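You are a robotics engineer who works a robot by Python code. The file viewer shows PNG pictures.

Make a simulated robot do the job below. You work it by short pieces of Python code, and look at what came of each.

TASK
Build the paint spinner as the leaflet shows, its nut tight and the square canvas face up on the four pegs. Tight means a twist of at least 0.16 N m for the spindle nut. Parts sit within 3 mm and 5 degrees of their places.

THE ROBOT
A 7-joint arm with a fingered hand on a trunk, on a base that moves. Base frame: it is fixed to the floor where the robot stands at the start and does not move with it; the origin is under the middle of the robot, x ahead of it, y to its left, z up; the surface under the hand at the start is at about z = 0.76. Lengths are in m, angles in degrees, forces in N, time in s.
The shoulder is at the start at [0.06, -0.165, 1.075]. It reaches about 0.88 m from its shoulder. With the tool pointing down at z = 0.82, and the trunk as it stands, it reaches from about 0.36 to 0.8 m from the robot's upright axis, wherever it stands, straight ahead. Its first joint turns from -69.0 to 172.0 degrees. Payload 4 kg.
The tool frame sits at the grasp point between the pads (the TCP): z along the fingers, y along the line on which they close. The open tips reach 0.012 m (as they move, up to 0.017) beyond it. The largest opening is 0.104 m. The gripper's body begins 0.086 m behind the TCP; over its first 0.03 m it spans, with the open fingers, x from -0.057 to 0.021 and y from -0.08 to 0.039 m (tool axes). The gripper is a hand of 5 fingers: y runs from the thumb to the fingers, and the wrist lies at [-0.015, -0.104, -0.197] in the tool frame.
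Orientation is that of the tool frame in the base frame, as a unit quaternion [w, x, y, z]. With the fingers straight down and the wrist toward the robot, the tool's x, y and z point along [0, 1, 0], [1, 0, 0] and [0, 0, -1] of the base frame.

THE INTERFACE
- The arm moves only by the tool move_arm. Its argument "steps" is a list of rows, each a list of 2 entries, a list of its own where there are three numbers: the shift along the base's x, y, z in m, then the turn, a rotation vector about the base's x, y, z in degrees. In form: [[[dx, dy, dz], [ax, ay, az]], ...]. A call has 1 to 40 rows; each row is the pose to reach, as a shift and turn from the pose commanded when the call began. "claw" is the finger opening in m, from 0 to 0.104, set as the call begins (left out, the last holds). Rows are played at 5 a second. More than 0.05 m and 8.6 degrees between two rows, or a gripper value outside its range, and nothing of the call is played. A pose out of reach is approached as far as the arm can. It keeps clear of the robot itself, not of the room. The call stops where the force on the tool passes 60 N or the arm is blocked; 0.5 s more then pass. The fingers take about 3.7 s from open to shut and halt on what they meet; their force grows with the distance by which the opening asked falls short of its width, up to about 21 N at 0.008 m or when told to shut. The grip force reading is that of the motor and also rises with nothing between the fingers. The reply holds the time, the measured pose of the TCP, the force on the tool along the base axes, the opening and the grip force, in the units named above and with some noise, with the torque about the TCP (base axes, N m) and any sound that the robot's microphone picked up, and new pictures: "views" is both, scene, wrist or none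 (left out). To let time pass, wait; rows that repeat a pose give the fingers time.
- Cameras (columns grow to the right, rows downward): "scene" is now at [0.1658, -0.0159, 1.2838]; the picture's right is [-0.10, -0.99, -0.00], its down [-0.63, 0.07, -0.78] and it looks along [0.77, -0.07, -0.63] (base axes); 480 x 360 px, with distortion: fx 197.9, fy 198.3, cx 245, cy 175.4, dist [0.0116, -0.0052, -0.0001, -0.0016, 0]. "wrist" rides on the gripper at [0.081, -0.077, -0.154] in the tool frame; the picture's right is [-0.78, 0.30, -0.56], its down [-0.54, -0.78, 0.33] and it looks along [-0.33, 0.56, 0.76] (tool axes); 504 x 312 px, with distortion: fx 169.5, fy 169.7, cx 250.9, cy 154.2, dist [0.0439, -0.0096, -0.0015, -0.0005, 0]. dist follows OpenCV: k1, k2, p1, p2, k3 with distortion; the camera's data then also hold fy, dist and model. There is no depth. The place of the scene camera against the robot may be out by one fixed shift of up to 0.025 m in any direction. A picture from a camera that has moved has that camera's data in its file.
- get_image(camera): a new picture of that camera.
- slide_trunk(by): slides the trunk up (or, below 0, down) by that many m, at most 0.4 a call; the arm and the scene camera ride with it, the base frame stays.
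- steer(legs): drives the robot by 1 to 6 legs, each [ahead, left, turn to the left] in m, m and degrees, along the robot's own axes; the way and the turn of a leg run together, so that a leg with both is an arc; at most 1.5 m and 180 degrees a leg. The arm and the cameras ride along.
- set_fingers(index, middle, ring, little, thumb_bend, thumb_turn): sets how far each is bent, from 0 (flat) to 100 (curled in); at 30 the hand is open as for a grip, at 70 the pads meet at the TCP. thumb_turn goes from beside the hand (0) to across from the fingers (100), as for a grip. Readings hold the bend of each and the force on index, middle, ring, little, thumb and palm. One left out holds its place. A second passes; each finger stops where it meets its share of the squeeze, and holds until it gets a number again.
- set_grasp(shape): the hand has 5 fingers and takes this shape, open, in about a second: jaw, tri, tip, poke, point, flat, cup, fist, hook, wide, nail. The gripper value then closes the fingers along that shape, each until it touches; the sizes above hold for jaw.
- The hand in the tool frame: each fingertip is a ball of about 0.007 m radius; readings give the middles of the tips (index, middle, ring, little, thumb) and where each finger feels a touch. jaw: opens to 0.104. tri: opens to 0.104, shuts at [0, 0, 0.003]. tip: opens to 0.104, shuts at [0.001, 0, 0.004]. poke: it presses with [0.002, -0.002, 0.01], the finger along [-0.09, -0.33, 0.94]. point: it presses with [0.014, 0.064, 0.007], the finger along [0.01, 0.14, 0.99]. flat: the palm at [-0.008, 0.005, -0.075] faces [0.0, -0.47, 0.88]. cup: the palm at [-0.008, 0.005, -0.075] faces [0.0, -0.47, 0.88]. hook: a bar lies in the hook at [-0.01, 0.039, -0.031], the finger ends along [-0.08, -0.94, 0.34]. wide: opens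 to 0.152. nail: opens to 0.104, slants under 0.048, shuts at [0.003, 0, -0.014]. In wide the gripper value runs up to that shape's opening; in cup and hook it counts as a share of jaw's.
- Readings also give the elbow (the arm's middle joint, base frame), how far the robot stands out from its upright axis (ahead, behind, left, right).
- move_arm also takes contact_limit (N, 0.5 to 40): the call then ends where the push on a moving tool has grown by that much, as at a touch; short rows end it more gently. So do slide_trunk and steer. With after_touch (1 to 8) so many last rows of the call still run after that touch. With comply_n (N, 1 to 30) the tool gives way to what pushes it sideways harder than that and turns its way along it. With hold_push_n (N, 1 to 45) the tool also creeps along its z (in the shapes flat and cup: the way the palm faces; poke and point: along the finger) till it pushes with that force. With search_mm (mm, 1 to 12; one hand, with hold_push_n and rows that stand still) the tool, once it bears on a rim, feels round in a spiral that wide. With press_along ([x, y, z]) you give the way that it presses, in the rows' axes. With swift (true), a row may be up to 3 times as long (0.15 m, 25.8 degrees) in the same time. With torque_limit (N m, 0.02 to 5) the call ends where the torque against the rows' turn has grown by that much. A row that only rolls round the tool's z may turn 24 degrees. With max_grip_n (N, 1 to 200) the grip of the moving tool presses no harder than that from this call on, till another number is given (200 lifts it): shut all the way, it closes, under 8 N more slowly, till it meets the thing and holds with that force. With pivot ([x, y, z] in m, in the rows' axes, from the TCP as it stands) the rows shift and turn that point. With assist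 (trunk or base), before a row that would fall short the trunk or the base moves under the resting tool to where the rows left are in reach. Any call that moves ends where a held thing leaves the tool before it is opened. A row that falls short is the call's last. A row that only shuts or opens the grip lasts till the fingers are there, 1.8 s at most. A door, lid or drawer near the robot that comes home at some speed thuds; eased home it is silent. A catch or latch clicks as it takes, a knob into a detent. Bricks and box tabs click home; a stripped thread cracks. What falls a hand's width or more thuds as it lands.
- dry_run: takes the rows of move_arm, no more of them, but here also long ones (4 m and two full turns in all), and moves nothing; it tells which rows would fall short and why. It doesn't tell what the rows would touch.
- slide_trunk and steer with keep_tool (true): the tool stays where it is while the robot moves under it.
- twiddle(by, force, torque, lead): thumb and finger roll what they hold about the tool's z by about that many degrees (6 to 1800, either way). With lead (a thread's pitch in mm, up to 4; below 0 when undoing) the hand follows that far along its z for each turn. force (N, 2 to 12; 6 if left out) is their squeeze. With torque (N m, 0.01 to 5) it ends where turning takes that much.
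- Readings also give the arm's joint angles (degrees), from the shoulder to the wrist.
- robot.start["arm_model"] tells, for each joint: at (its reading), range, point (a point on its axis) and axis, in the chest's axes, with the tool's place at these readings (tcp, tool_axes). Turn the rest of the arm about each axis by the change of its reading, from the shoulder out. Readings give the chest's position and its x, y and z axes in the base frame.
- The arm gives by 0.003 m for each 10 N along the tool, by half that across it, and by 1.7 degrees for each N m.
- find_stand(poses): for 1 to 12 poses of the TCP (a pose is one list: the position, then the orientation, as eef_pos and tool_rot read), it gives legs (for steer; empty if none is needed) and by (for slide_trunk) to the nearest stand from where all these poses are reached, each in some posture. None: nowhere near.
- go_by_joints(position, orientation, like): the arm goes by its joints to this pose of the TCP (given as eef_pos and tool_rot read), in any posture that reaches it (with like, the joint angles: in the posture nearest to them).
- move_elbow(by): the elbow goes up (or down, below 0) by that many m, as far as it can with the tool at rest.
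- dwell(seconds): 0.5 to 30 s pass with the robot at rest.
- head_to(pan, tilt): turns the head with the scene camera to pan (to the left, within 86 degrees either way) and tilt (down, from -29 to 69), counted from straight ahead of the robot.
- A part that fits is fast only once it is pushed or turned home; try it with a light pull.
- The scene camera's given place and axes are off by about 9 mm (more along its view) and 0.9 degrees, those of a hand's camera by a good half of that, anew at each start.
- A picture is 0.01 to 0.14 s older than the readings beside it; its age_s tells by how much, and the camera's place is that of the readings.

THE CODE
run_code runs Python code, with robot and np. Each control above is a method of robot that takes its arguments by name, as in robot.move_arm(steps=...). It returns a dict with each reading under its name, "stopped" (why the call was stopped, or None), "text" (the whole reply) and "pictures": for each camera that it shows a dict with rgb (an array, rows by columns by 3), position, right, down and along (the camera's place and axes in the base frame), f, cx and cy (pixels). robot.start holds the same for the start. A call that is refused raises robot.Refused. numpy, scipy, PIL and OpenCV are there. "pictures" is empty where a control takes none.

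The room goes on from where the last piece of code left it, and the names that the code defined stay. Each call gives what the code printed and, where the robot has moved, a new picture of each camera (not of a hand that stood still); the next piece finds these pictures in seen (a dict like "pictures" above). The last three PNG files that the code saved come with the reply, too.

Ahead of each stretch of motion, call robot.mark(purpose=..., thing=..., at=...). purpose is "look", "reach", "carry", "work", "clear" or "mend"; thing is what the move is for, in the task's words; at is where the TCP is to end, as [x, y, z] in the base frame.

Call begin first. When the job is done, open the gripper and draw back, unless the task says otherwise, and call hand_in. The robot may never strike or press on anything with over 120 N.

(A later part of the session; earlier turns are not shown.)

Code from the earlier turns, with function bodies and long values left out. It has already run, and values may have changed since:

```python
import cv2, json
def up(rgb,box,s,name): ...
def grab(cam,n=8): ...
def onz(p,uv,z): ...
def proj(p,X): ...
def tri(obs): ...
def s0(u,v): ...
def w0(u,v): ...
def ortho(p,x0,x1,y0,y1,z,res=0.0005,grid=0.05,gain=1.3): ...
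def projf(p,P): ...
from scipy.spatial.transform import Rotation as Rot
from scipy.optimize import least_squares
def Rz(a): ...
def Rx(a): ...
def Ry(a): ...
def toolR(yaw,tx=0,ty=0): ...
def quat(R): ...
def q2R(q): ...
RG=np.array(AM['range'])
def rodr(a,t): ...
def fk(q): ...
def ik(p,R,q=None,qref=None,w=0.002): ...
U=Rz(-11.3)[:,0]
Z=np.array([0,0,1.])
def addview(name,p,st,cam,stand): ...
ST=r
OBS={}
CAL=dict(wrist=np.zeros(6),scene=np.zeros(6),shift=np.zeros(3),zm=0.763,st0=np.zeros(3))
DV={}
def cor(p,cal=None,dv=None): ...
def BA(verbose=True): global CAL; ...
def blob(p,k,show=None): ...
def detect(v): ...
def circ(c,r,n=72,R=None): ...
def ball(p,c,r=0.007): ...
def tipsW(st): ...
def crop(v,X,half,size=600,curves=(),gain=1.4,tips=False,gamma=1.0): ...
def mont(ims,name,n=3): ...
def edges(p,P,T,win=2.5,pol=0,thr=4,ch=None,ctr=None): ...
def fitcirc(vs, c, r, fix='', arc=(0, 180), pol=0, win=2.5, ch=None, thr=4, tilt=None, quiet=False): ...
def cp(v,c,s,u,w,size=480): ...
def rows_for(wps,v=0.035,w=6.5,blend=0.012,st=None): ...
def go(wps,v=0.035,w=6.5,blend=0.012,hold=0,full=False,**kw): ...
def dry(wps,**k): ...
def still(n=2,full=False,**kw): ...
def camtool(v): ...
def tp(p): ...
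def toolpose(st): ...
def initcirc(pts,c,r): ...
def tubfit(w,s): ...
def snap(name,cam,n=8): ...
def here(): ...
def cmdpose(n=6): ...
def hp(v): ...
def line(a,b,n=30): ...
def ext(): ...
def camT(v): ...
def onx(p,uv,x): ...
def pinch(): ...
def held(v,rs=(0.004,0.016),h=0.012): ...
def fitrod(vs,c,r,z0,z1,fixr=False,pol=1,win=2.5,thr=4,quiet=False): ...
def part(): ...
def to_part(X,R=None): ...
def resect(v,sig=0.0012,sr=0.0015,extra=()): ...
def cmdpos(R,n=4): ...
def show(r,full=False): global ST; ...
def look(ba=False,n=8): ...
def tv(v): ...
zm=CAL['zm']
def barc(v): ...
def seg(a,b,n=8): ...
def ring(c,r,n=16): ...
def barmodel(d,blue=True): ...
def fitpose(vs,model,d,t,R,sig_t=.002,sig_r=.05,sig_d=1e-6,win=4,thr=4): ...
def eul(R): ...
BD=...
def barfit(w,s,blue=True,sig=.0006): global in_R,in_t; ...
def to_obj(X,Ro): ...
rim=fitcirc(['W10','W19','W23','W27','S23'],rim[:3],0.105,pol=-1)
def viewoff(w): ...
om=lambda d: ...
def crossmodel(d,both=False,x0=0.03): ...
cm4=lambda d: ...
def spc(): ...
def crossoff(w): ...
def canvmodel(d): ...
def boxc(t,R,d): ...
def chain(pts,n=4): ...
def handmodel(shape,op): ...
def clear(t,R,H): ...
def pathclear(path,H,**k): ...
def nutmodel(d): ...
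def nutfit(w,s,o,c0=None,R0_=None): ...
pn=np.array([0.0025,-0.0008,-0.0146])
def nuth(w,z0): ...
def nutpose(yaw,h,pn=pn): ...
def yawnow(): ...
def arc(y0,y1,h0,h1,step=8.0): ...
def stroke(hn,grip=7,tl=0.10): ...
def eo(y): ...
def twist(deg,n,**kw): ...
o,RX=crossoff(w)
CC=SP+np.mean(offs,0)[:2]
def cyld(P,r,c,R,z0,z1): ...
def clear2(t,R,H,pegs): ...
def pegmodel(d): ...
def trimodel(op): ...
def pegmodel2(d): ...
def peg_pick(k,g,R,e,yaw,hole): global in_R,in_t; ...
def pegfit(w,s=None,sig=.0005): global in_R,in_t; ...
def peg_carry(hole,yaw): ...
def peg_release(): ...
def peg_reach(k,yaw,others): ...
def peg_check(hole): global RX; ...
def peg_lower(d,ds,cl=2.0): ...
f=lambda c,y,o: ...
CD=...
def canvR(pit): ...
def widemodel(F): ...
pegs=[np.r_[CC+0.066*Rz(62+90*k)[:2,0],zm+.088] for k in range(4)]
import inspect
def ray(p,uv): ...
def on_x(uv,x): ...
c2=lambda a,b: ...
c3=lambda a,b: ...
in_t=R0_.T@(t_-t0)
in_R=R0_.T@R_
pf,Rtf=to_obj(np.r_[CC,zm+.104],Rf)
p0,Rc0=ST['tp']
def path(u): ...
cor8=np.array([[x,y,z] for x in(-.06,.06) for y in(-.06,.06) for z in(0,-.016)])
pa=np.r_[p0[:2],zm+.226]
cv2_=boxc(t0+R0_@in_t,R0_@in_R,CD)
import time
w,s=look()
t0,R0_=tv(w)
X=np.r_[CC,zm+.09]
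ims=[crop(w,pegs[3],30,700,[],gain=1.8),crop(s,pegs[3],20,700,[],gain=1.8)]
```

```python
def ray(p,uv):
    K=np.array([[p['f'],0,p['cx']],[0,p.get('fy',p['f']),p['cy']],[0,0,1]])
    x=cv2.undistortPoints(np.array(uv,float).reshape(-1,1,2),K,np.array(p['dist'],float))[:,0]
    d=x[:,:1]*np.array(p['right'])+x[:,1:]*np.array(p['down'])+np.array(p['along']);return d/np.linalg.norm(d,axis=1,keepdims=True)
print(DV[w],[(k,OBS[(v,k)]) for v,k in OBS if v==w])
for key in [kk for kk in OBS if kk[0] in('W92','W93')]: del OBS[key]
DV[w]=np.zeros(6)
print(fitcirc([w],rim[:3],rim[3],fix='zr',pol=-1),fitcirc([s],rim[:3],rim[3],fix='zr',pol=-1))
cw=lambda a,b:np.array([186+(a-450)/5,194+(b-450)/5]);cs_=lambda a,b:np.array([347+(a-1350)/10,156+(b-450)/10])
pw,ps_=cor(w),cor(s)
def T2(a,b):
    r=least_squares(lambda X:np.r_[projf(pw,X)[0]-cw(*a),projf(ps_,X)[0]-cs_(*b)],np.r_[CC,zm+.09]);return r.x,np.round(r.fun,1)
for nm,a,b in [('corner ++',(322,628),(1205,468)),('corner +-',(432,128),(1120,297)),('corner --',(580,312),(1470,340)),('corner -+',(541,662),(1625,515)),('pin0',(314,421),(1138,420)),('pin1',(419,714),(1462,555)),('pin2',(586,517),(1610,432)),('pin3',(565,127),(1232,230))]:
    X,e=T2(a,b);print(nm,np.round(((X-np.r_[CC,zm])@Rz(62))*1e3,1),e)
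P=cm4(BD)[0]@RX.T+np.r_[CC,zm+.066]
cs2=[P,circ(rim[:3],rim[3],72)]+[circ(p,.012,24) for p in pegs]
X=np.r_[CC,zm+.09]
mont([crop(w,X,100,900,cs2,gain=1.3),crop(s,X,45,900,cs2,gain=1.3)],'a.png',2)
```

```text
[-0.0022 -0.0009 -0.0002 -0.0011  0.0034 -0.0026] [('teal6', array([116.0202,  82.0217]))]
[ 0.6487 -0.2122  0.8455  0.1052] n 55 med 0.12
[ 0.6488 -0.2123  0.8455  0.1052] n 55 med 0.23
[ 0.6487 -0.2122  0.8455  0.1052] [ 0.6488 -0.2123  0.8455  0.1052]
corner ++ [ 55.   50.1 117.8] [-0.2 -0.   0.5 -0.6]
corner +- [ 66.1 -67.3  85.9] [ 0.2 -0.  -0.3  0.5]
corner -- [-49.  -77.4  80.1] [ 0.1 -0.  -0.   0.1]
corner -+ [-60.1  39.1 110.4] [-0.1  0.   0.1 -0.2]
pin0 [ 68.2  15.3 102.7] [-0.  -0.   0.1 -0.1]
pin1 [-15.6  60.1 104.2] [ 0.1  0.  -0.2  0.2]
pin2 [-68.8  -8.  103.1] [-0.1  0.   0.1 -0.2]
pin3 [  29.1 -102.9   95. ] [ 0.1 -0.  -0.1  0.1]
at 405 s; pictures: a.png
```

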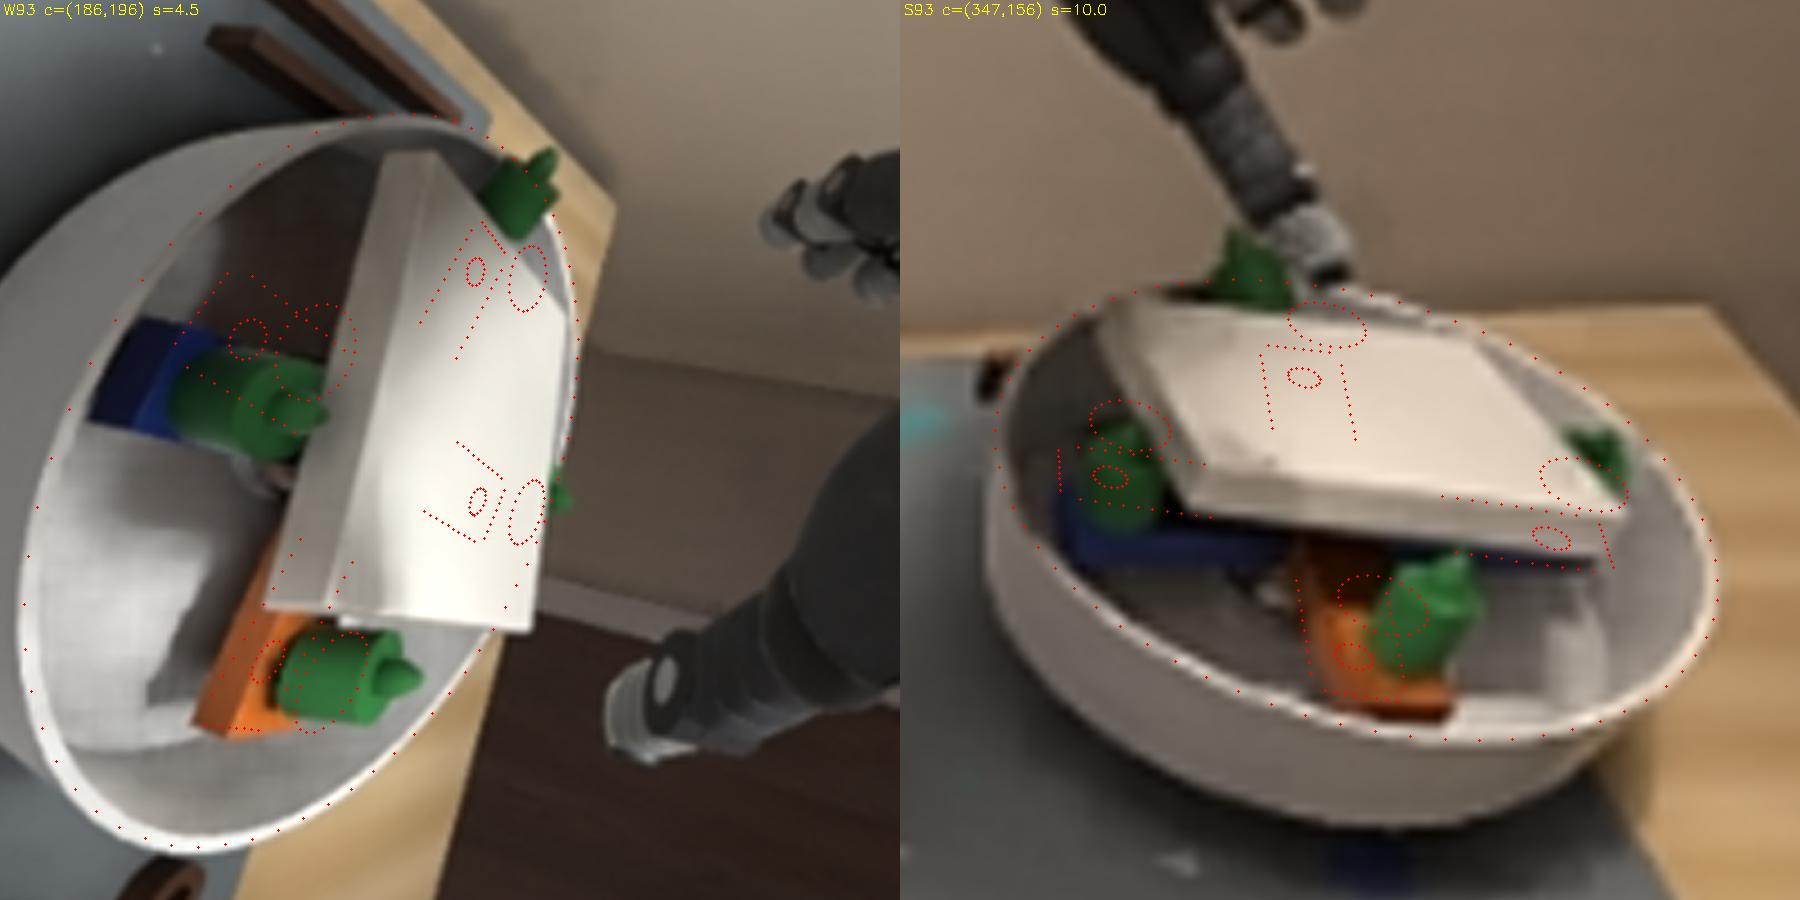

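```python
from scipy.optimize import minimize
O_=np.r_[CC,zm]
def axR(a):
    a=np.array(a,float);a/=np.linalg.norm(a);v=np.cross(Z,a);n=np.linalg.norm(v)
    return np.eye(3) if n<1e-9 else Rot.from_rotvec(v/n*np.arctan2(n,a[2])).as_matrix()
def pegparts(t,R):
    c=lambda z,r:circ([0,0,z],r,28)@R.T+t
    return [np.vstack([c(0,.012),c(-.022,.012)]),np.vstack([c(0,.005),c(.006,.005),c(.012,.002)]),np.vstack([c(-.022,.0048),c(-.032,.0048),c(-.034,.003)])]
def rend(p,parts,c,half,ss=6):
    M=np.zeros((2*half*ss,2*half*ss),np.uint8)
    for P in parts:
        q=(projf(p,P)-c+half+.5)*ss-.5;cv2.fillConvexPoly(M,cv2.convexHull(np.round(q*16).astype(np.int32)),255,cv2.LINE_AA,4)
    return cv2.GaussianBlur(cv2.resize(M/255.,(2*half,2*half),interpolation=cv2.INTER_AREA),(0,0),.6)
def hullc(p,parts):
    out=[]
    for P in parts:
        i=cv2.convexHull(projf(p,P).astype(np.float32),returnPoints=False)[:,0];Q=P[np.r_[i,i[0]]]
        out+=[line(Q[j],Q[j+1],max(2,int(np.linalg.norm(Q[j]-Q[j+1])/.002))) for j in range(len(Q)-1)]
    return out
obsC=[((.06,.06,0),(322,628),(1205,468)),((.06,-.06,0),(432,128),(1120,297)),((-.06,-.06,0),(580,312),(1470,340)),((-.06,.06,0),(541,662),(1625,515)),((.06,.06,-.016),(243,633),(1190,510)),((.06,-.06,-.016),(378,129),None)]
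def f(x):
    R=Rot.from_rotvec(x[3:]).as_matrix();e=[]
    for P,a,b in obsC:
        X=x[:3]+R@P;e+=list(projf(pw,X)[0]-cw(*a))
        if b: e+=list(.5*(projf(ps_,X)[0]-cs_(*b)))
    return e
r_=least_squares(f,np.r_[O_+[0,0,.1],0,0,1.1]);tC,RC=r_.x[:3],Rot.from_rotvec(r_.x[3:]).as_matrix();print(np.round(r_.fun,1),tC-O_,eul(RC))
# far peg: pin tip and shoulder centre
tip3=T2((563,128),(1232,230))[0]
az=np.arctan2(*(tip3-O_)[1::-1]);print(np.degrees(az))
ims=[]
for ti,a in((45,5),(52,0)):
    ax3=np.r_[np.sin(np.radians(ti))*np.array([np.cos(np.radians(a)),np.sin(np.radians(a))]),np.cos(np.radians(ti))];t3=tip3-.012*ax3
    pp=pegparts(t3,axR(ax3));print((t3-.034*ax3-O_)@Rz(72))
    ims+=[crop(w,t3,22,600,hullc(pw,pp),1.6),crop(s,t3,14,600,hullc(ps_,pp),1.6)]
mont(ims,'a.png',2)
tb,Rc,_,Pb=fitpose([w,s],cm4,BD,O_+[0,0,.066],Rz(72),sig_t=[.001,.001,.0006],sig_r=[.05,.05,.05]);print(tb-O_,eul(Rc))
cs2=[Pb]+boxc(tC,RC,CD)
pp=sum([pegparts(tb+Rc@Rz(90*k)@[.066,0,.022],Rc)[:2] for k in range(3)],[])
mont([crop(w,X,90,900,cs2+hullc(pw,pp),gain=1.3),crop(s,X,40,900,cs2+hullc(ps_,pp),gain=1.3)],'b.png',2)
```

```text
[-0.   0.2  0.2 -0.4  0.6 -0.4 -0.5 -0.1 -0.1  0.3  0.1  0.2  0.1 -0.3  0.6  0.1 -0.1 -0.2 -0.  -0.  -0.5  0.3] [ 0.0132 -0.0038  0.0991] [67.66 -4.62 14.15]
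-12.063412324891965
[-0.0017 -0.0759  0.0622]
[-0.0002 -0.0714  0.0664]
fit n 147 med 0.31
[-0.0005  0.0026  0.0648] [73.12 -2.37  1.6 ]
at 405 s; pictures: a.png, b.png
```

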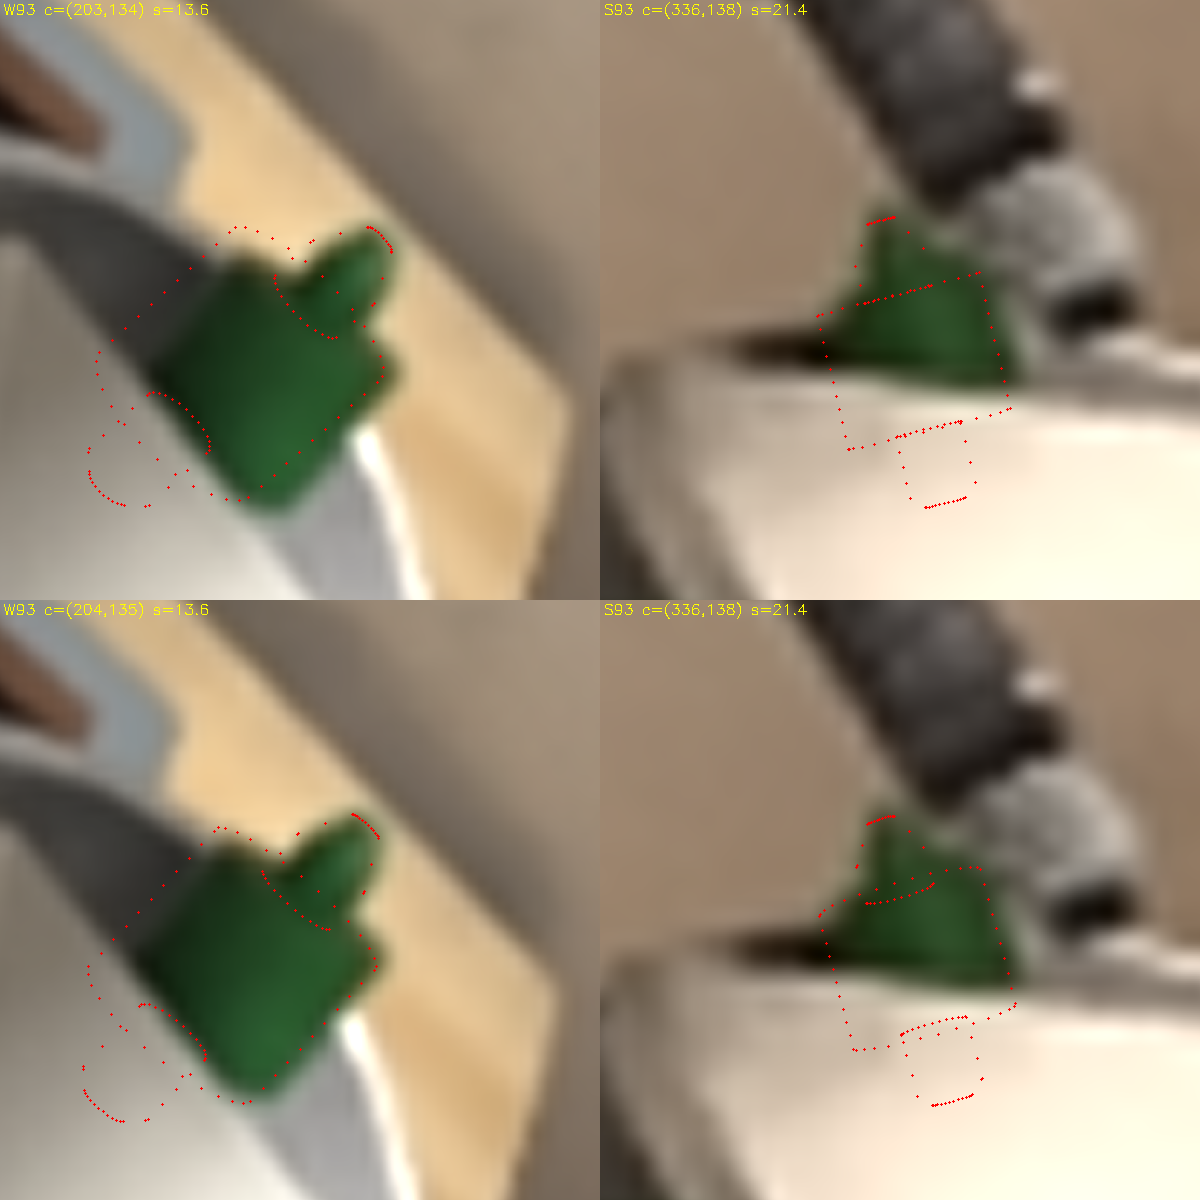

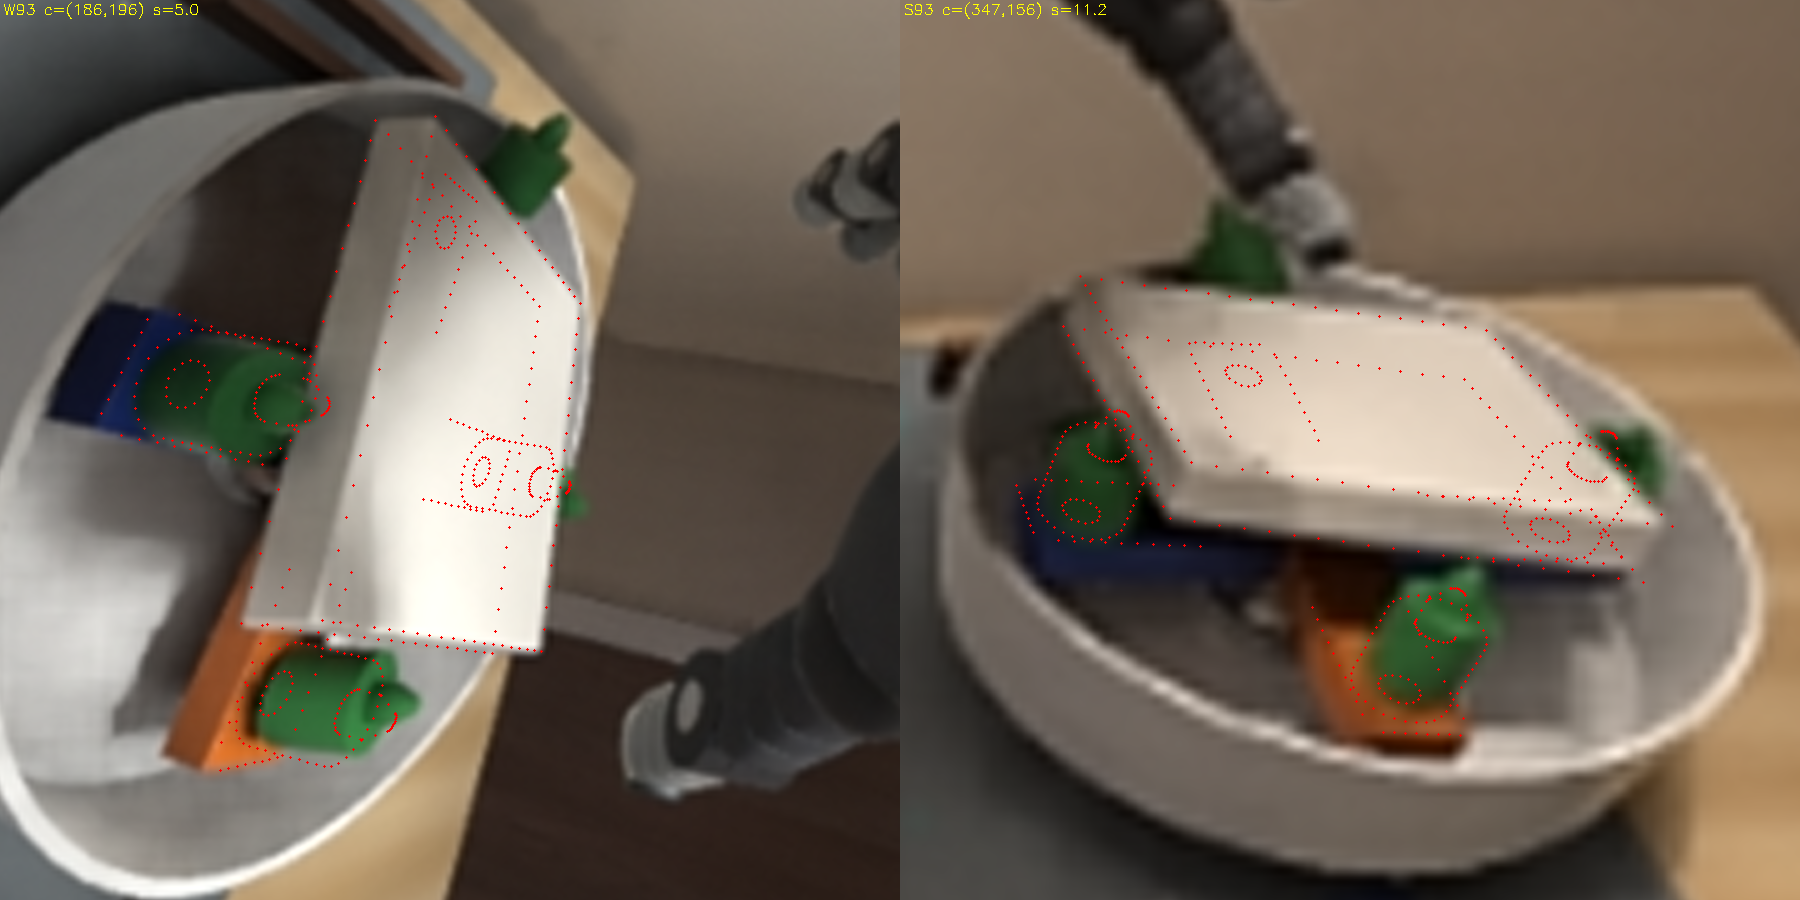

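```python
def green(p,c,half):
    I=p['rgb'][c[1]-half:c[1]+half,c[0]-half:c[0]+half]
    return (I[...,1]-np.maximum(I[...,0],I[...,2]))/(I[...,1]+6)
def pegsil(vs,t,ax,occ=(),half=24,sig_t=.004,sig_r=.2,thr=.2,quiet=False):
    ps=[cor(v) for v in vs];D=[]
    for p in ps:
        hf=half if p['cam']=='wrist' else 9
        c=np.round(projf(p,t-.006*np.array(ax))[0]).astype(int)
        hh_,ww_=p['rgb'].shape[:2];c=np.clip(c,hf,[ww_-hf,hh_-hf])
        G=cv2.resize(green(p,c,hf),None,fx=6,fy=6,interpolation=cv2.INTER_CUBIC)>thr
        G=cv2.GaussianBlur(cv2.resize(G.astype(float),(2*hf,2*hf),interpolation=cv2.INTER_AREA),(0,0),.6)
        Wt=(rend(p,occ,c,hf)<.03) if len(occ) else 1
        D.append((p,c,hf,G,Wt))
    R_0=axR(ax)
    def mod(x): return t+x[:3]*1e-3,R_0@Rot.from_rotvec([x[3]*.05,x[4]*.05,0]).as_matrix()
    def f(x):
        pp=pegparts(*mod(x))
        return np.r_[np.concatenate([((rend(p,pp[:NP[0]],c,hf)-G)*Wt).ravel()*4 for p,c,hf,G,Wt in D]),x[:3]*1e-3/sig_t,x[3:]*.05/sig_r]
    def J(x): return np.stack([(f(x+.3*e)-f(x-.3*e))/.6 for e in np.eye(5)],1)
    r=least_squares(f,np.zeros(5),J,loss='soft_l1');t2,R2=mod(r.x)
    if not quiet: print('peg',np.round((t2-O_)*1e3,1),'tilt',round(np.degrees(np.arccos(R2[2,2])),1),'az',round(np.degrees(np.arctan2(R2[1,2],R2[0,2]))),'cost',round(r.cost))
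    return t2,R2
NP=[2]
occ=[tC+cor8@RC.T]
t3,R3=pegsil([w,s],t3,ax3,occ);ax3=R3[:,2]
print('stem tip',(t3-.034*ax3-O_)@Rz(73),'shoulder',(t3-O_)@Rz(73))
tip1=T2((419,714),(1462,555))[0];t1,R1=pegsil([w,s],tip1-[0,0,.013],Z)
print('stem tip',(t1-.034*R1[:,2]-O_)@Rz(73),'shoulder',(t1-O_)@Rz(73))
tip0=T2((314,421),(1138,420))[0];t00,R00=pegsil([w,s],tip0-[0,0,.013],Z)
print('stem tip',(t00-.034*R00[:,2]-O_)@Rz(73),'shoulder',(t00-O_)@Rz(73))
ims=[]
for t,R in((t3,R3),(t1,R1),(t00,R00)):
    pp=pegparts(t,R);ims+=[crop(w,t,28,500,hullc(pw,pp),1.6),crop(s,t,14,500,hullc(ps_,pp),1.6)]
mont(ims,'a.png',2)
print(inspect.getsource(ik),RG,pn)
```

```text
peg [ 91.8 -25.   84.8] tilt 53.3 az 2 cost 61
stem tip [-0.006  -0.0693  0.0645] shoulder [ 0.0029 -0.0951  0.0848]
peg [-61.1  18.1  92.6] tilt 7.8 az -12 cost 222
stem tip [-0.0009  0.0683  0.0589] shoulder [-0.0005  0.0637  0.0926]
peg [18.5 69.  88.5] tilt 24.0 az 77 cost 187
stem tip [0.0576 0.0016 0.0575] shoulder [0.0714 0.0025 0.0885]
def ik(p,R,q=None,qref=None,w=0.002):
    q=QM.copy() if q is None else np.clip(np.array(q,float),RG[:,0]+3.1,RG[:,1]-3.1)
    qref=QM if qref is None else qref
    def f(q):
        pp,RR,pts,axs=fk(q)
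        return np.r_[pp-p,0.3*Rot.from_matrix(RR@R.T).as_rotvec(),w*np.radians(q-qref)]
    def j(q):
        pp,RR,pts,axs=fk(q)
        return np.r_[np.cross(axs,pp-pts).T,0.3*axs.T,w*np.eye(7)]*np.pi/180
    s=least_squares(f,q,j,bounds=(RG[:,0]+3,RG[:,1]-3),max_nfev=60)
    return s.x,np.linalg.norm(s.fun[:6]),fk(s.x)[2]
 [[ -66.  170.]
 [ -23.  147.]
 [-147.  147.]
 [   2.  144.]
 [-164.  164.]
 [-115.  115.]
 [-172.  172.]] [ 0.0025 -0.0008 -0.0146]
at 405 s; pictures: a.png
```

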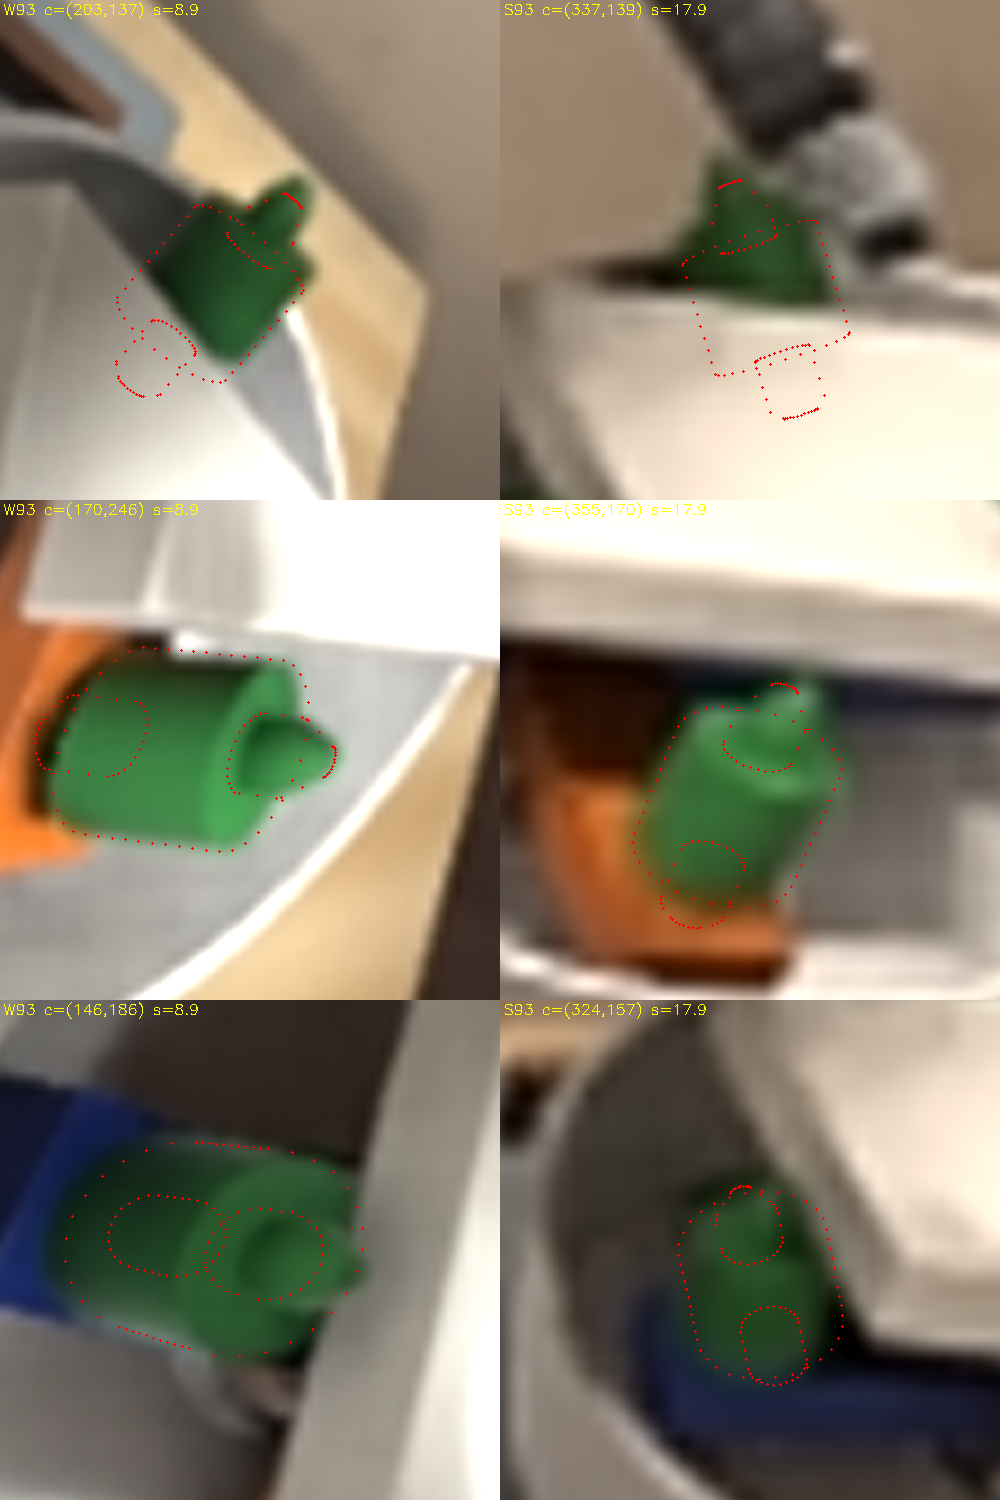

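```python
ax3=np.array([np.sin(np.radians(51)),0,np.cos(np.radians(51))]);t3=tip3-.0135*ax3
CH=np.array(ST['chest position']);CA=np.array(ST['chest axes']).T
qn=np.array(ST['joint angles']);print(CH+CA@fk(qn)[0],ST['tp'][0])
def ikb(p,R,q=None,sh=(0,0,0)): 
    q_,e_,_=ik(CA.T@(p-CH-np.array(sh)),CA.T@R,qn if q is None else q);return q_,e_
def boxd(P,r,t,R):
    L=(P-t)@R+[0,0,.008];return (np.linalg.norm(np.maximum(np.abs(L)-[.06,.06,.008],0),axis=1)-r).min()
CAM=np.array([[.081,-.077,-.154,.022],[.04,-.09,-.18,.02]])
Hn=np.vstack([handmodel('nail',.036),CAM])
def clr3(t,R,H,pg=()):
    P=t+H[:,:3]@R.T;r=H[:,3];c=clear(t,R,H)
    return np.array([c[0],boxd(P,r,tC,RC),c[2]])
B3=t3-.009*ax3;res=[]
for ph in range(0,360,15):
    y=Rot.from_rotvec(ax3*np.radians(ph)).apply([0,1,0])
    for th_ in range(-80,81,10):
        z=Rot.from_rotvec(y*np.radians(th_)).apply(-ax3);R=np.stack([np.cross(y,z),y,z],1);t=B3-R@pn;c=clr3(t,R,Hn)
        if c[0]>0 and c[1]>0 and c[2]>.004:
            q_,e_=ikb(t,R);print(ph,th_,np.round(c*1e3),'ik',round(e_*1e3,1),np.round(q_),'z',np.round(z,2),'y',np.round(y,2))
```

```text
[ 0.6791 -0.1702  0.9638] [ 0.6795 -0.1743  0.9619]
345 -40 [3. 1. 8.] ik 29.0 [  87.   37.  -80.    7.  103. -101. -104.] z [-0.2  -0.17 -0.96] y [ 0.16  0.97 -0.2 ]
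at 405 s; pictures: none, as the robot has not moved
```

```python
for shp,pp_ in(('nail',pn),('tip',np.array([.001,0,.0035]))):
  Hn=np.vstack([handmodel(shp,.036),CAM]);print(shp)
  for ph in range(0,360,15):
    y=Rot.from_rotvec(ax3*np.radians(ph)).apply([0,1,0])
    for th_ in range(-70,71,10):
        z=Rot.from_rotvec(y*np.radians(th_)).apply(-ax3);R=np.stack([np.cross(y,z),y,z],1);t=t3-.008*ax3-R@pp_;c=clr3(t,R,Hn)
        if c[0]>-0.000 and c[1]>-0.003 and c[2]>.0:
            q_,e_=ikb(t,R);q2_,e2_=ikb(t,R,sh=(0,-.15,0));print(ph,th_,np.round(c*1e3),'ik',round(e_*1e3,1),round(e2_*1e3,1),np.round(q2_),'z',np.round(z,2),'y',np.round(y,2))
```

```text
nail
345 -50 [ 4. -1. 39.] ik 5.7 0.1 [ 65.  44. -42.  58.  83. -98. -73.] z [-0.03 -0.2  -0.98] y [ 0.16  0.97 -0.2 ]
345 -40 [3. 2. 7.] ik 29.5 0.1 [  71.   37.  -43.   44.   81. -105.  -74.] z [-0.2  -0.17 -0.96] y [ 0.16  0.97 -0.2 ]
tip
345 -60 [ 6. -2. 61.] ik 0.1 0.0 [ 62.  50. -41.  71.  84. -91. -72.] z [ 0.14 -0.22 -0.96] y [ 0.16  0.97 -0.2 ]
345 -50 [ 5.  0. 40.] ik 3.3 0.1 [ 67.  44. -42.  59.  84. -99. -71.] z [-0.03 -0.2  -0.98] y [ 0.16  0.97 -0.2 ]
345 -40 [5. 2. 6.] ik 29.5 0.1 [  73.   37.  -43.   43.   81. -107.  -73.] z [-0.2  -0.17 -0.96] y [ 0.16  0.97 -0.2 ]
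at 405 s; pictures: none, as the robot has not moved
```

```python
def pegR(ph,th_,a=None):
    a=ax3 if a is None else a;y0=np.cross(Z,a);y0/=np.linalg.norm(y0)
    y=Rot.from_rotvec(a*np.radians(ph)).apply(y0);z=Rot.from_rotvec(y*np.radians(th_)).apply(-a);return np.stack([np.cross(y,z),y,z],1)
Hn=np.vstack([handmodel('nail',.034),CAM]);print(CAL['st0'])
for ph,th_ in((0,-45),(-5,-45),(-10,-45),(-15,-45),(-20,-45),(-25,-45),(-10,-50),(-15,-50)):
    R=pegR(ph,th_);t=t3-.008*ax3-R@pn;print(ph,th_,np.round(clr3(t,R,Hn)*1e3,1))
    print(robot.dry_run(steps=rows_for([(t+[0,0,.07],R),(t,R)]))['text'].split('fingertips')[0])
R=pegR(-10,-45);t=t3-.008*ax3-R@pn
print(robot.find_stand(poses=[list(t)+list(quat(R))])['text'])
```

```text
[-0.0006 -0.0005  0.    ]
0 -45 [-0.3 -2.   2.2]
would fall short: row 19, 20, 21, 22, 23, 24 (row 19: the arm is stretched; short by 0.003 m and 4.0 degrees; no clear posture reaches the last pose from here; it does with the base 0.2 m ahead and 0.0 to the left; it does with the tool turned by [-21.0, -21.0, 2.0] degrees about the base axes; with assist the robot looks for a place from which the rows are in reach)

-5 -45 [ 1.7 -1.3  9.5]
would fall short: row 20, 21, 22, 23, 24 (row 20: the arm is stretched; short by 0.007 m and 7.0 degrees; no clear posture reaches the last pose from here; it does with the base 0.071 m ahead and -0.071 to the left; it does with the tool turned by [-22.0, -20.0, 4.0] degrees about the base axes; with assist the robot looks for a place from which the rows are in reach)

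-10 -45 [ 3.7 -0.8 16.4]
would fall short: row 19, 20, 21, 22, 23 (row 19: the arm is stretched; short by 0.004 m and 4.0 degrees; no clear posture reaches the last pose from here; it does with the base 0.1 m ahead and 0.0 to the left; it does with the tool turned by [-3.0, -30.0, 4.0] degrees about the base axes; with assist the robot looks for a place from which the rows are in reach)

-15 -45 [ 3.7  0.2 22.8]
would fall short: row 19, 20, 21, 22 (row 19: the arm is stretched; short by 0.01 m and 6.0 degrees; no clear posture reaches the last pose from here; it does with the base 0.1 m ahead and 0.0 to the left; it does with the tool turned by [-5.0, -29.0, 6.0] degrees about the base axes; with assist the robot looks for a place from which the rows are in reach)

-20 -45 [ 0.5  1.4 28.7]
would fall short: row 19, 20, 21, 22 (row 19: the arm is stretched; short by 0.007 m and 3.0 degrees; no clear posture reaches the last pose from here; it does with the base 0.1 m ahead and 0.0 to the left; it does with the tool turned by [-7.0, -28.0, 8.0] degrees about the base axes; with assist the robot looks for a place from which the rows are in reach)

-25 -45 [-2.5  4.1 33.9]
every row is in reach

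-10 -50 [ 3.7 -2.  32.2]
would fall short: row 20, 21, 22, 23 (row 20: the arm is stretched; short by 0.009 m and 5.0 degrees; no clear posture reaches the last pose from here; it does with the base 0.1 m ahead and 0.0 to the left; it does with the tool turned by [-3.0, -30.0, 4.0] degrees about the base axes; with assist the robot looks for a place from which the rows are in reach)

-15 -50 [ 4.4 -1.3 38.7]
would fall short: row 20, 21, 22 (row 20: the arm is stretched; short by 0.022 m and 1.0 degrees; no clear posture reaches the last pose from here; it does with the base 0.1 m ahead and 0.0 to the left; it does with the tool turned by [-5.0, -29.0, 6.0] degrees about the base axes; with assist the robot looks for a place from which the rows are in reach)

legs: [[0.0, -0.3, 0.0], [0.0, 0.0, 30.0]]
by: 0.0
at 408 s; pictures: scene, wrist
```

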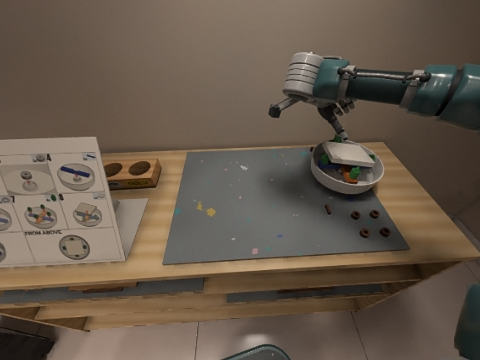

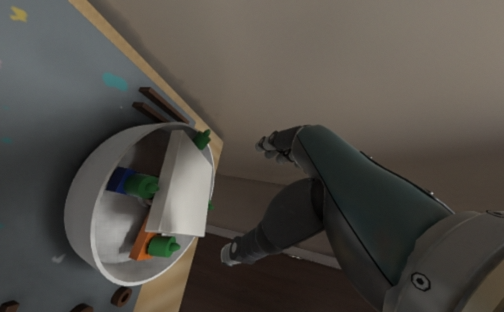

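```python
for uv in((240,272),(460,261)):
    d=ray(ps_,uv)[0];X_=ps_['position']+d*(0.765-ps_['position'][2])/d[2];print('table front u',X_@U)
R=pegR(-15,-45);t=t3-.008*ax3-R@pn
robot.mark(purpose='mend',thing='peg',at=t.tolist())
show(robot.steer(legs=[[-0.027,-0.13,0]]));print(ST['robot x, y, heading'])
show(robot.set_grasp(shape='nail'))
print(robot.dry_run(steps=rows_for([(t+[0,0,.07],R),(t,R)]))['text'].split('fingertips')[0])
```

```text
table front u 0.39950201900449633
table front u 0.38386343483459945
CMD [ 0.6527 -0.3036  0.962 ] meas-cmd [-0.4 -0.8 -0.1] wrist_force: [-0.3, 0.2, 0.7] | torque: [-0.01, -0.01, 0.03] | width: 0.0991 | grip_force: 0.1 | finger forces: [0.1, 0.0, 0.0, 0.0, 0.0, 0.0] | joint angles: [110.4, 54.6, -111.9, 97.1, 47.4, -105.6, 51.3]
[0.105, 0.1109, -0.2]
CMD [ 0.6525 -0.3039  0.9615] meas-cmd [-0.3 -0.6  0.6] wrist_force: [0.3, -0.3, -0.4] | torque: [0.02, 0.0, -0.02] | width: 0.099 | grip_force: 0.0 | finger forces: [0.0, 0.0, 0.0, 0.0, 0.1, 0.0] | joint angles: [110.4, 54.5, -111.9, 97.1, 47.4, -105.6, 51.3]
every row is in reach
at 411 s; pictures: scene, wrist
```

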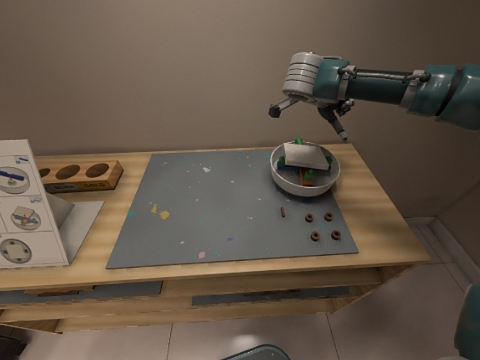

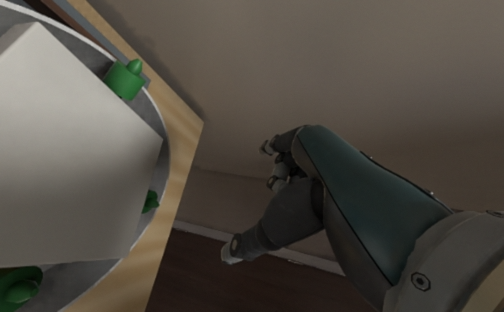

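```python
CH=np.array(ST['chest position']);CA=np.array(ST['chest axes']).T
w,s=look();print(DV[w],DV[s])
print(fitcirc([w],rim[:3],rim[3],fix='zr',pol=-1),fitcirc([s],rim[:3],rim[3],fix='zr',pol=-1))
pp=pegparts(t3,axR(ax3))
mont([crop(w,t3,36,700,hullc(cor(w),pp)+boxc(tC,RC,CD),1.5),crop(s,t3,14,700,hullc(cor(s),pp),1.6),crop(w,(150,200),36,700,[],1.5),crop(s,X,40,700,boxc(tC,RC,CD),1.3)],'a.png',2)
```

```text
views 94 [0, 21] true-cmd [-0.3 -0.6  0.6]
[0. 0. 0. 0. 0. 0.] [-0.0002 -0.0004  0.0003  0.      0.0002  0.0005]
[ 0.6492 -0.2124  0.8455  0.1052] n 23 med 0.08
[ 0.6494 -0.2117  0.8455  0.1052] n 61 med 0.22
[ 0.6492 -0.2124  0.8455  0.1052] [ 0.6494 -0.2117  0.8455  0.1052]
at 411 s; pictures: a.png
```

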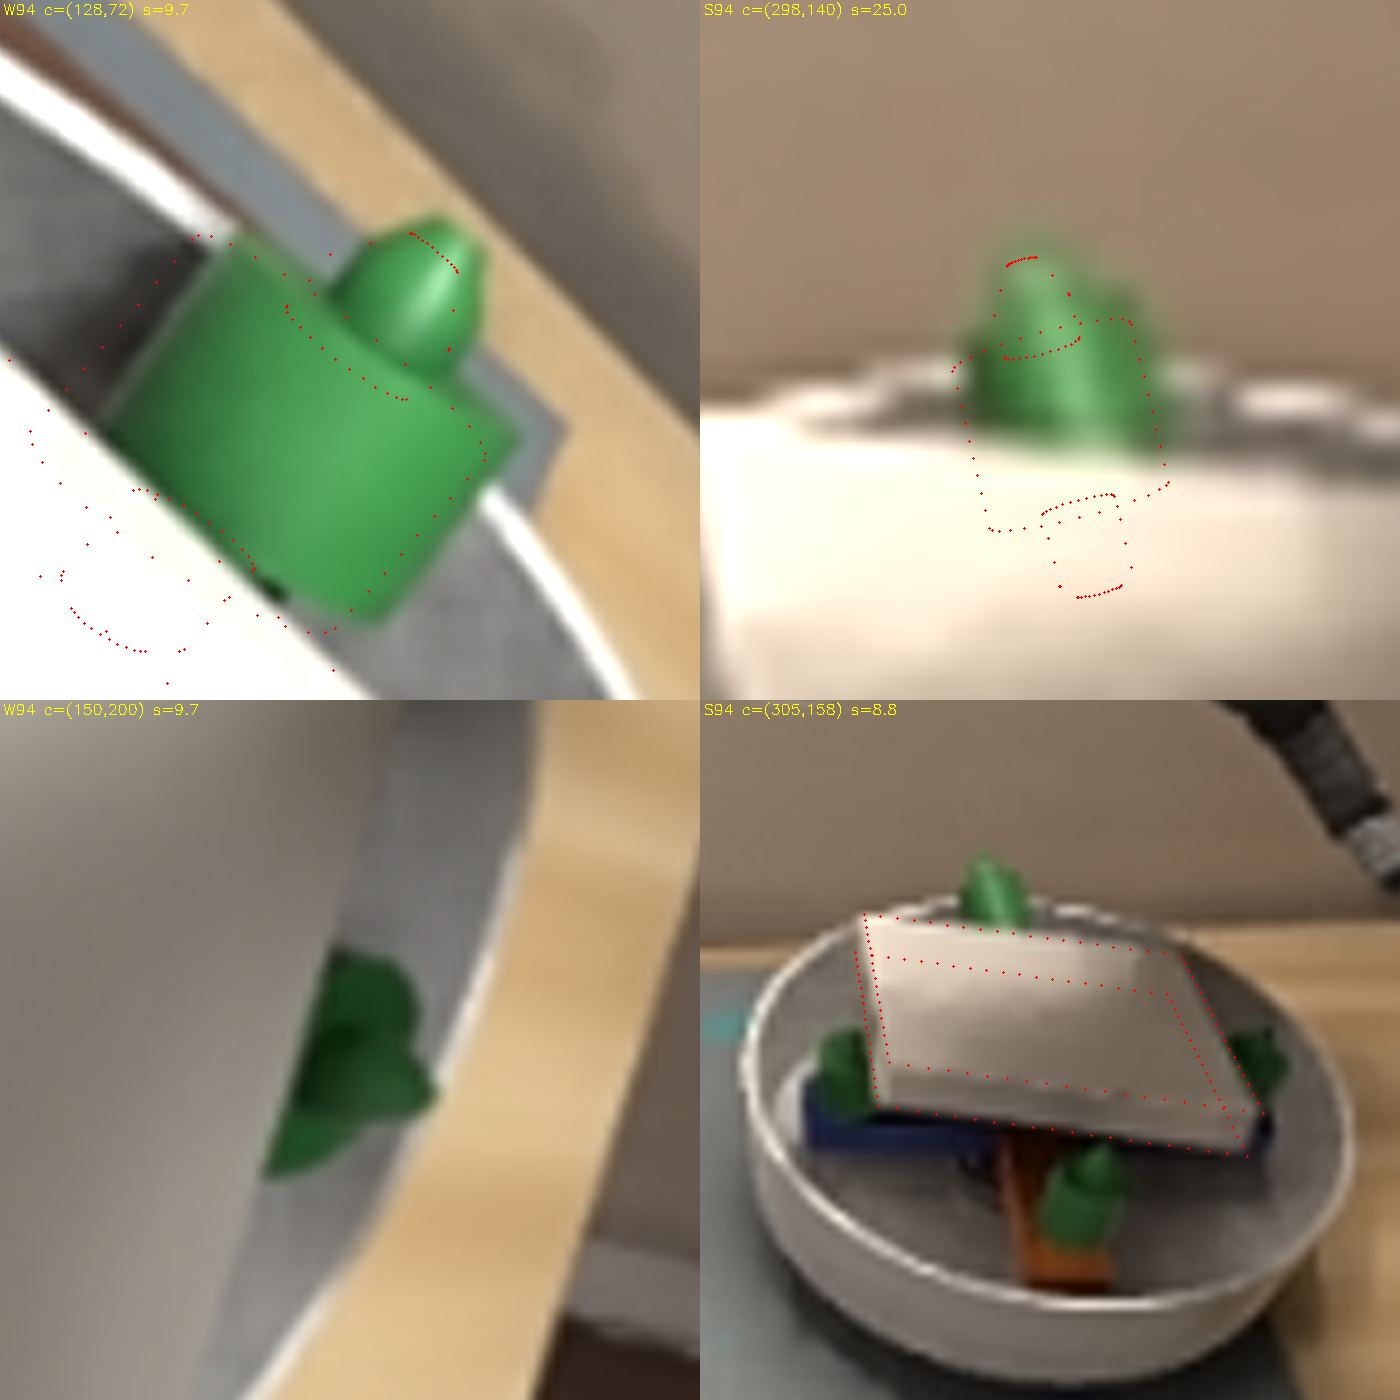

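```python
def pegparts(t,R,r=.012):
    c=lambda z,r:circ([0,0,z],r,28)@R.T+t
    return [np.vstack([c(0,r),c(-.022,r)]),np.vstack([c(0,.005),c(.005,.005),c(.012,.002)]),np.vstack([c(-.022,.0048),c(-.032,.0048),c(-.034,.003)])]
def uvs(c,s,size,pts): return [np.array(c)+(np.array(p,float)%np.array([size,size])-size/2)/s for p in pts]
def silfit(obs,t,ax):
    R_0=axR(ax);P={v:cor(v) for v,_,_ in obs}
    def mod(x): return t+x[:3]*1e-3,R_0@Rot.from_rotvec([x[3]*.05,x[4]*.05,0]).as_matrix()
    def f(x):
        pp=pegparts(*mod(x));e=[]
        for v,k,pts in obs:
            h=cv2.convexHull(projf(P[v],pp[k]).astype(np.float32));e+=[cv2.pointPolygonTest(h,tuple(map(float,q)),True) for q in pts]
        return np.r_[e,x*.02]
    J=lambda x:np.stack([(f(x+.1*e)-f(x-.1*e))/.2 for e in np.eye(5)],1)
    r=least_squares(f,np.zeros(5),J);t2,R2=mod(r.x)
    print('peg',np.round((t2-O_)*1e3,1),'tilt',round(np.degrees(np.arccos(R2[2,2])),1),'az',round(np.degrees(np.arctan2(R2[1,2],R2[0,2]))),'res',np.round(r.fun[:-5],1));return t2,R2
ob3=[('W94',0,uvs((128,72),9.72,700,[(243,232),(170,328),(105,420),(522,437),(480,490),(385,615),(340,622),(300,272),(480,395)])),
('W94',1,uvs((128,72),9.72,700,[(335,290),(380,235),(445,215),(483,260),(470,350)])),
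('W93',0,uvs((203,134),13.64,600,[(240,258),(190,320),(152,378),(398,375),(350,430),(285,508)])),
('W93',1,uvs((203,134),13.64,600,[(310,268),(372,228),(395,255),(378,310)])),
('S94',0,uvs((298,140),25,700,[(965,340),(975,420),(1135,290),(1170,430)])),('S94',1,uvs((298,140),25,700,[(1025,240)]))]
t3,R3=silfit(ob3,t3,ax3);ax3=R3[:,2];print('stem tip',(t3-.034*ax3-O_)@Rz(73),'shoulder',(t3-O_)@Rz(73))
pp=pegparts(t3,R3)
mont([crop(v,t3,h,500,hullc(cor(v),pp),1.5) for v,h in(('W94',36),('W93',22),('S94',14))],'a.png',3)
for ph in(0,-5,-10,-15,-20):
  for th_ in(-40,-45):
    R=pegR(ph,th_);t=t3-.008*ax3-R@pn;print(ph,th_,np.round(clr3(t,R,Hn)*1e3,1))
```

```text
peg [ 95.5 -23.6  88.5] tilt 57.1 az 0 res [-0.3  0.6  0.6  0.1  0.7  1.  -0.5  0.5 -0.   0.5 -0.6 -0.4  0.2 -0.   0.6  0.5  0.9  0.5  0.7  0.6  0.5  0.5  0.2  0.2 -0.  -0.2 -0.1  0.2  0.1]
stem tip [-0.0032 -0.071   0.07  ] shoulder [ 0.0054 -0.0982  0.0885]
0 -40 [  0.8   1.7 -33.3]
0 -45 [  0.9   1.2 -18.6]
-5 -40 [  2.8   2.2 -26.8]
-5 -45 [  2.8   1.5 -11.9]
-10 -40 [  4.8   3.3 -20.6]
-10 -45 [ 4.8  2.4 -5.6]
-15 -40 [  3.8   4.2 -14.8]
-15 -45 [4.3 2.9 0.3]
-20 -40 [ 0.6  5.7 -9.4]
-20 -45 [1.3 3.8 5.8]
at 411 s; pictures: a.png
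```

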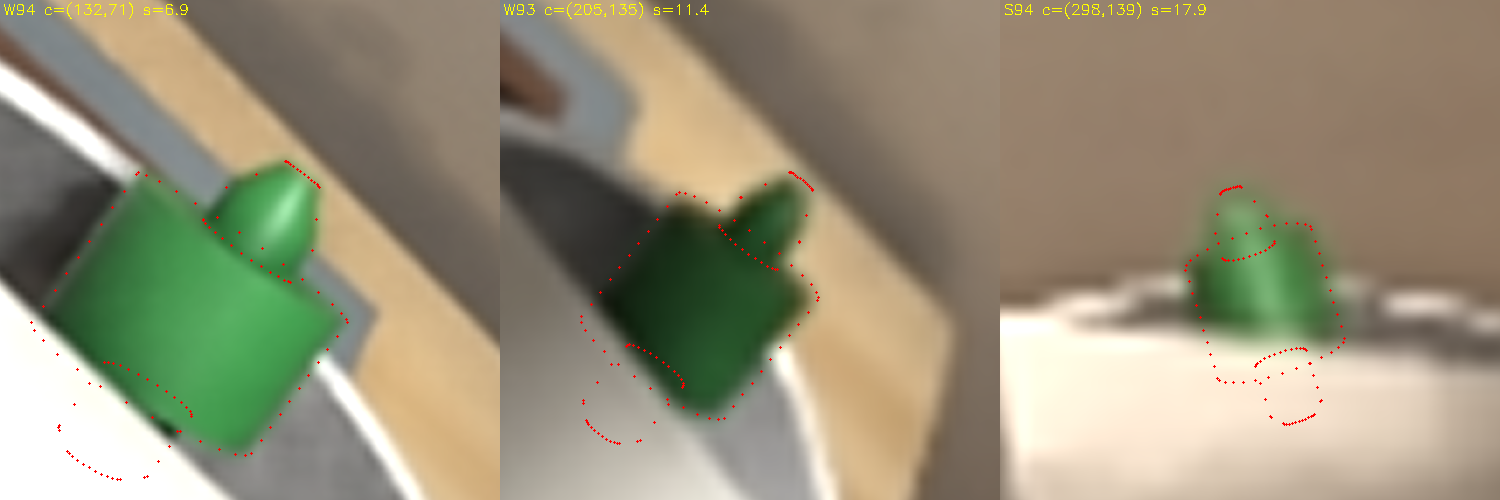

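```python
Rq=pegR(-13,-57);tq=t3-.009*ax3-Rq@pn
wp=[(tq+[-.004,0,.04],Rq)]
p0,Rc0=ST['tp'];print(np.round(np.array([clr3(p0+np.array(a),Rot.from_rotvec(b,degrees=True).as_matrix()@Rc0,Hn) for a,b in rows_for(wp)]).min(0)*1e3))
go(wp,claw=.034,full=True)
w,s=look();t0,R0_=tv(w);print(fitcirc([w],rim[:3],rim[3],fix='zr',pol=-1))
print('model ahead',((t0+Hn[:,:3]@R0_.T)[:,0]+Hn[:,3]).max()-ST['robot x, y, heading'][0])
mont([crop(w,t3,60,700,hullc(cor(w),pp),1.5,tips=True),crop(s,t3+[0,0,.1],70,700,[],1.3,tips=True)],'a.png',2)
```

```text
[39. 26. 40.]
CMD [ 0.7357 -0.2376  0.8787] meas-cmd [ 1.  -0.6  0.4] wrist_force: [0.1, 0.6, 0.8] | torque: [-0.01, -0.05, 0.03] | width: 0.0348 | grip_force: 0.1 | shape: nail | bend: [68.0, 93.0, 95.0, 96.0, 48.0, 100.0] | finger forces: [0.0, 0.1, 0.0, 0.0, 0.0, 0.1] | fingertips: [[0.0018, 0.0247, -0.0141], [-0.0099, -0.0048, -0.0473], [-0.0245, -0.0078, -0.0542], [-0.037, -0.0079, -0.0616], [0.0017, -0.0253, -0.0149]] | joint angles: [93.9, 44.4, -94.2, 44.2, 118.8, -87.5, -84.5] | joints allow a turn about the tool's z of: [230.0, -20.0] | stands out: [0.699, 0.24, 0.24, 0.465]
views 95 [11, 20] true-cmd [ 0.9 -0.9  0.6]
[ 0.6502 -0.2125  0.8455  0.1052] n 70 med 0.07
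[ 0.6502 -0.2125  0.8455  0.1052]
model ahead 0.6925589980228424
at 416 s; pictures: scene, wrist, a.png
```

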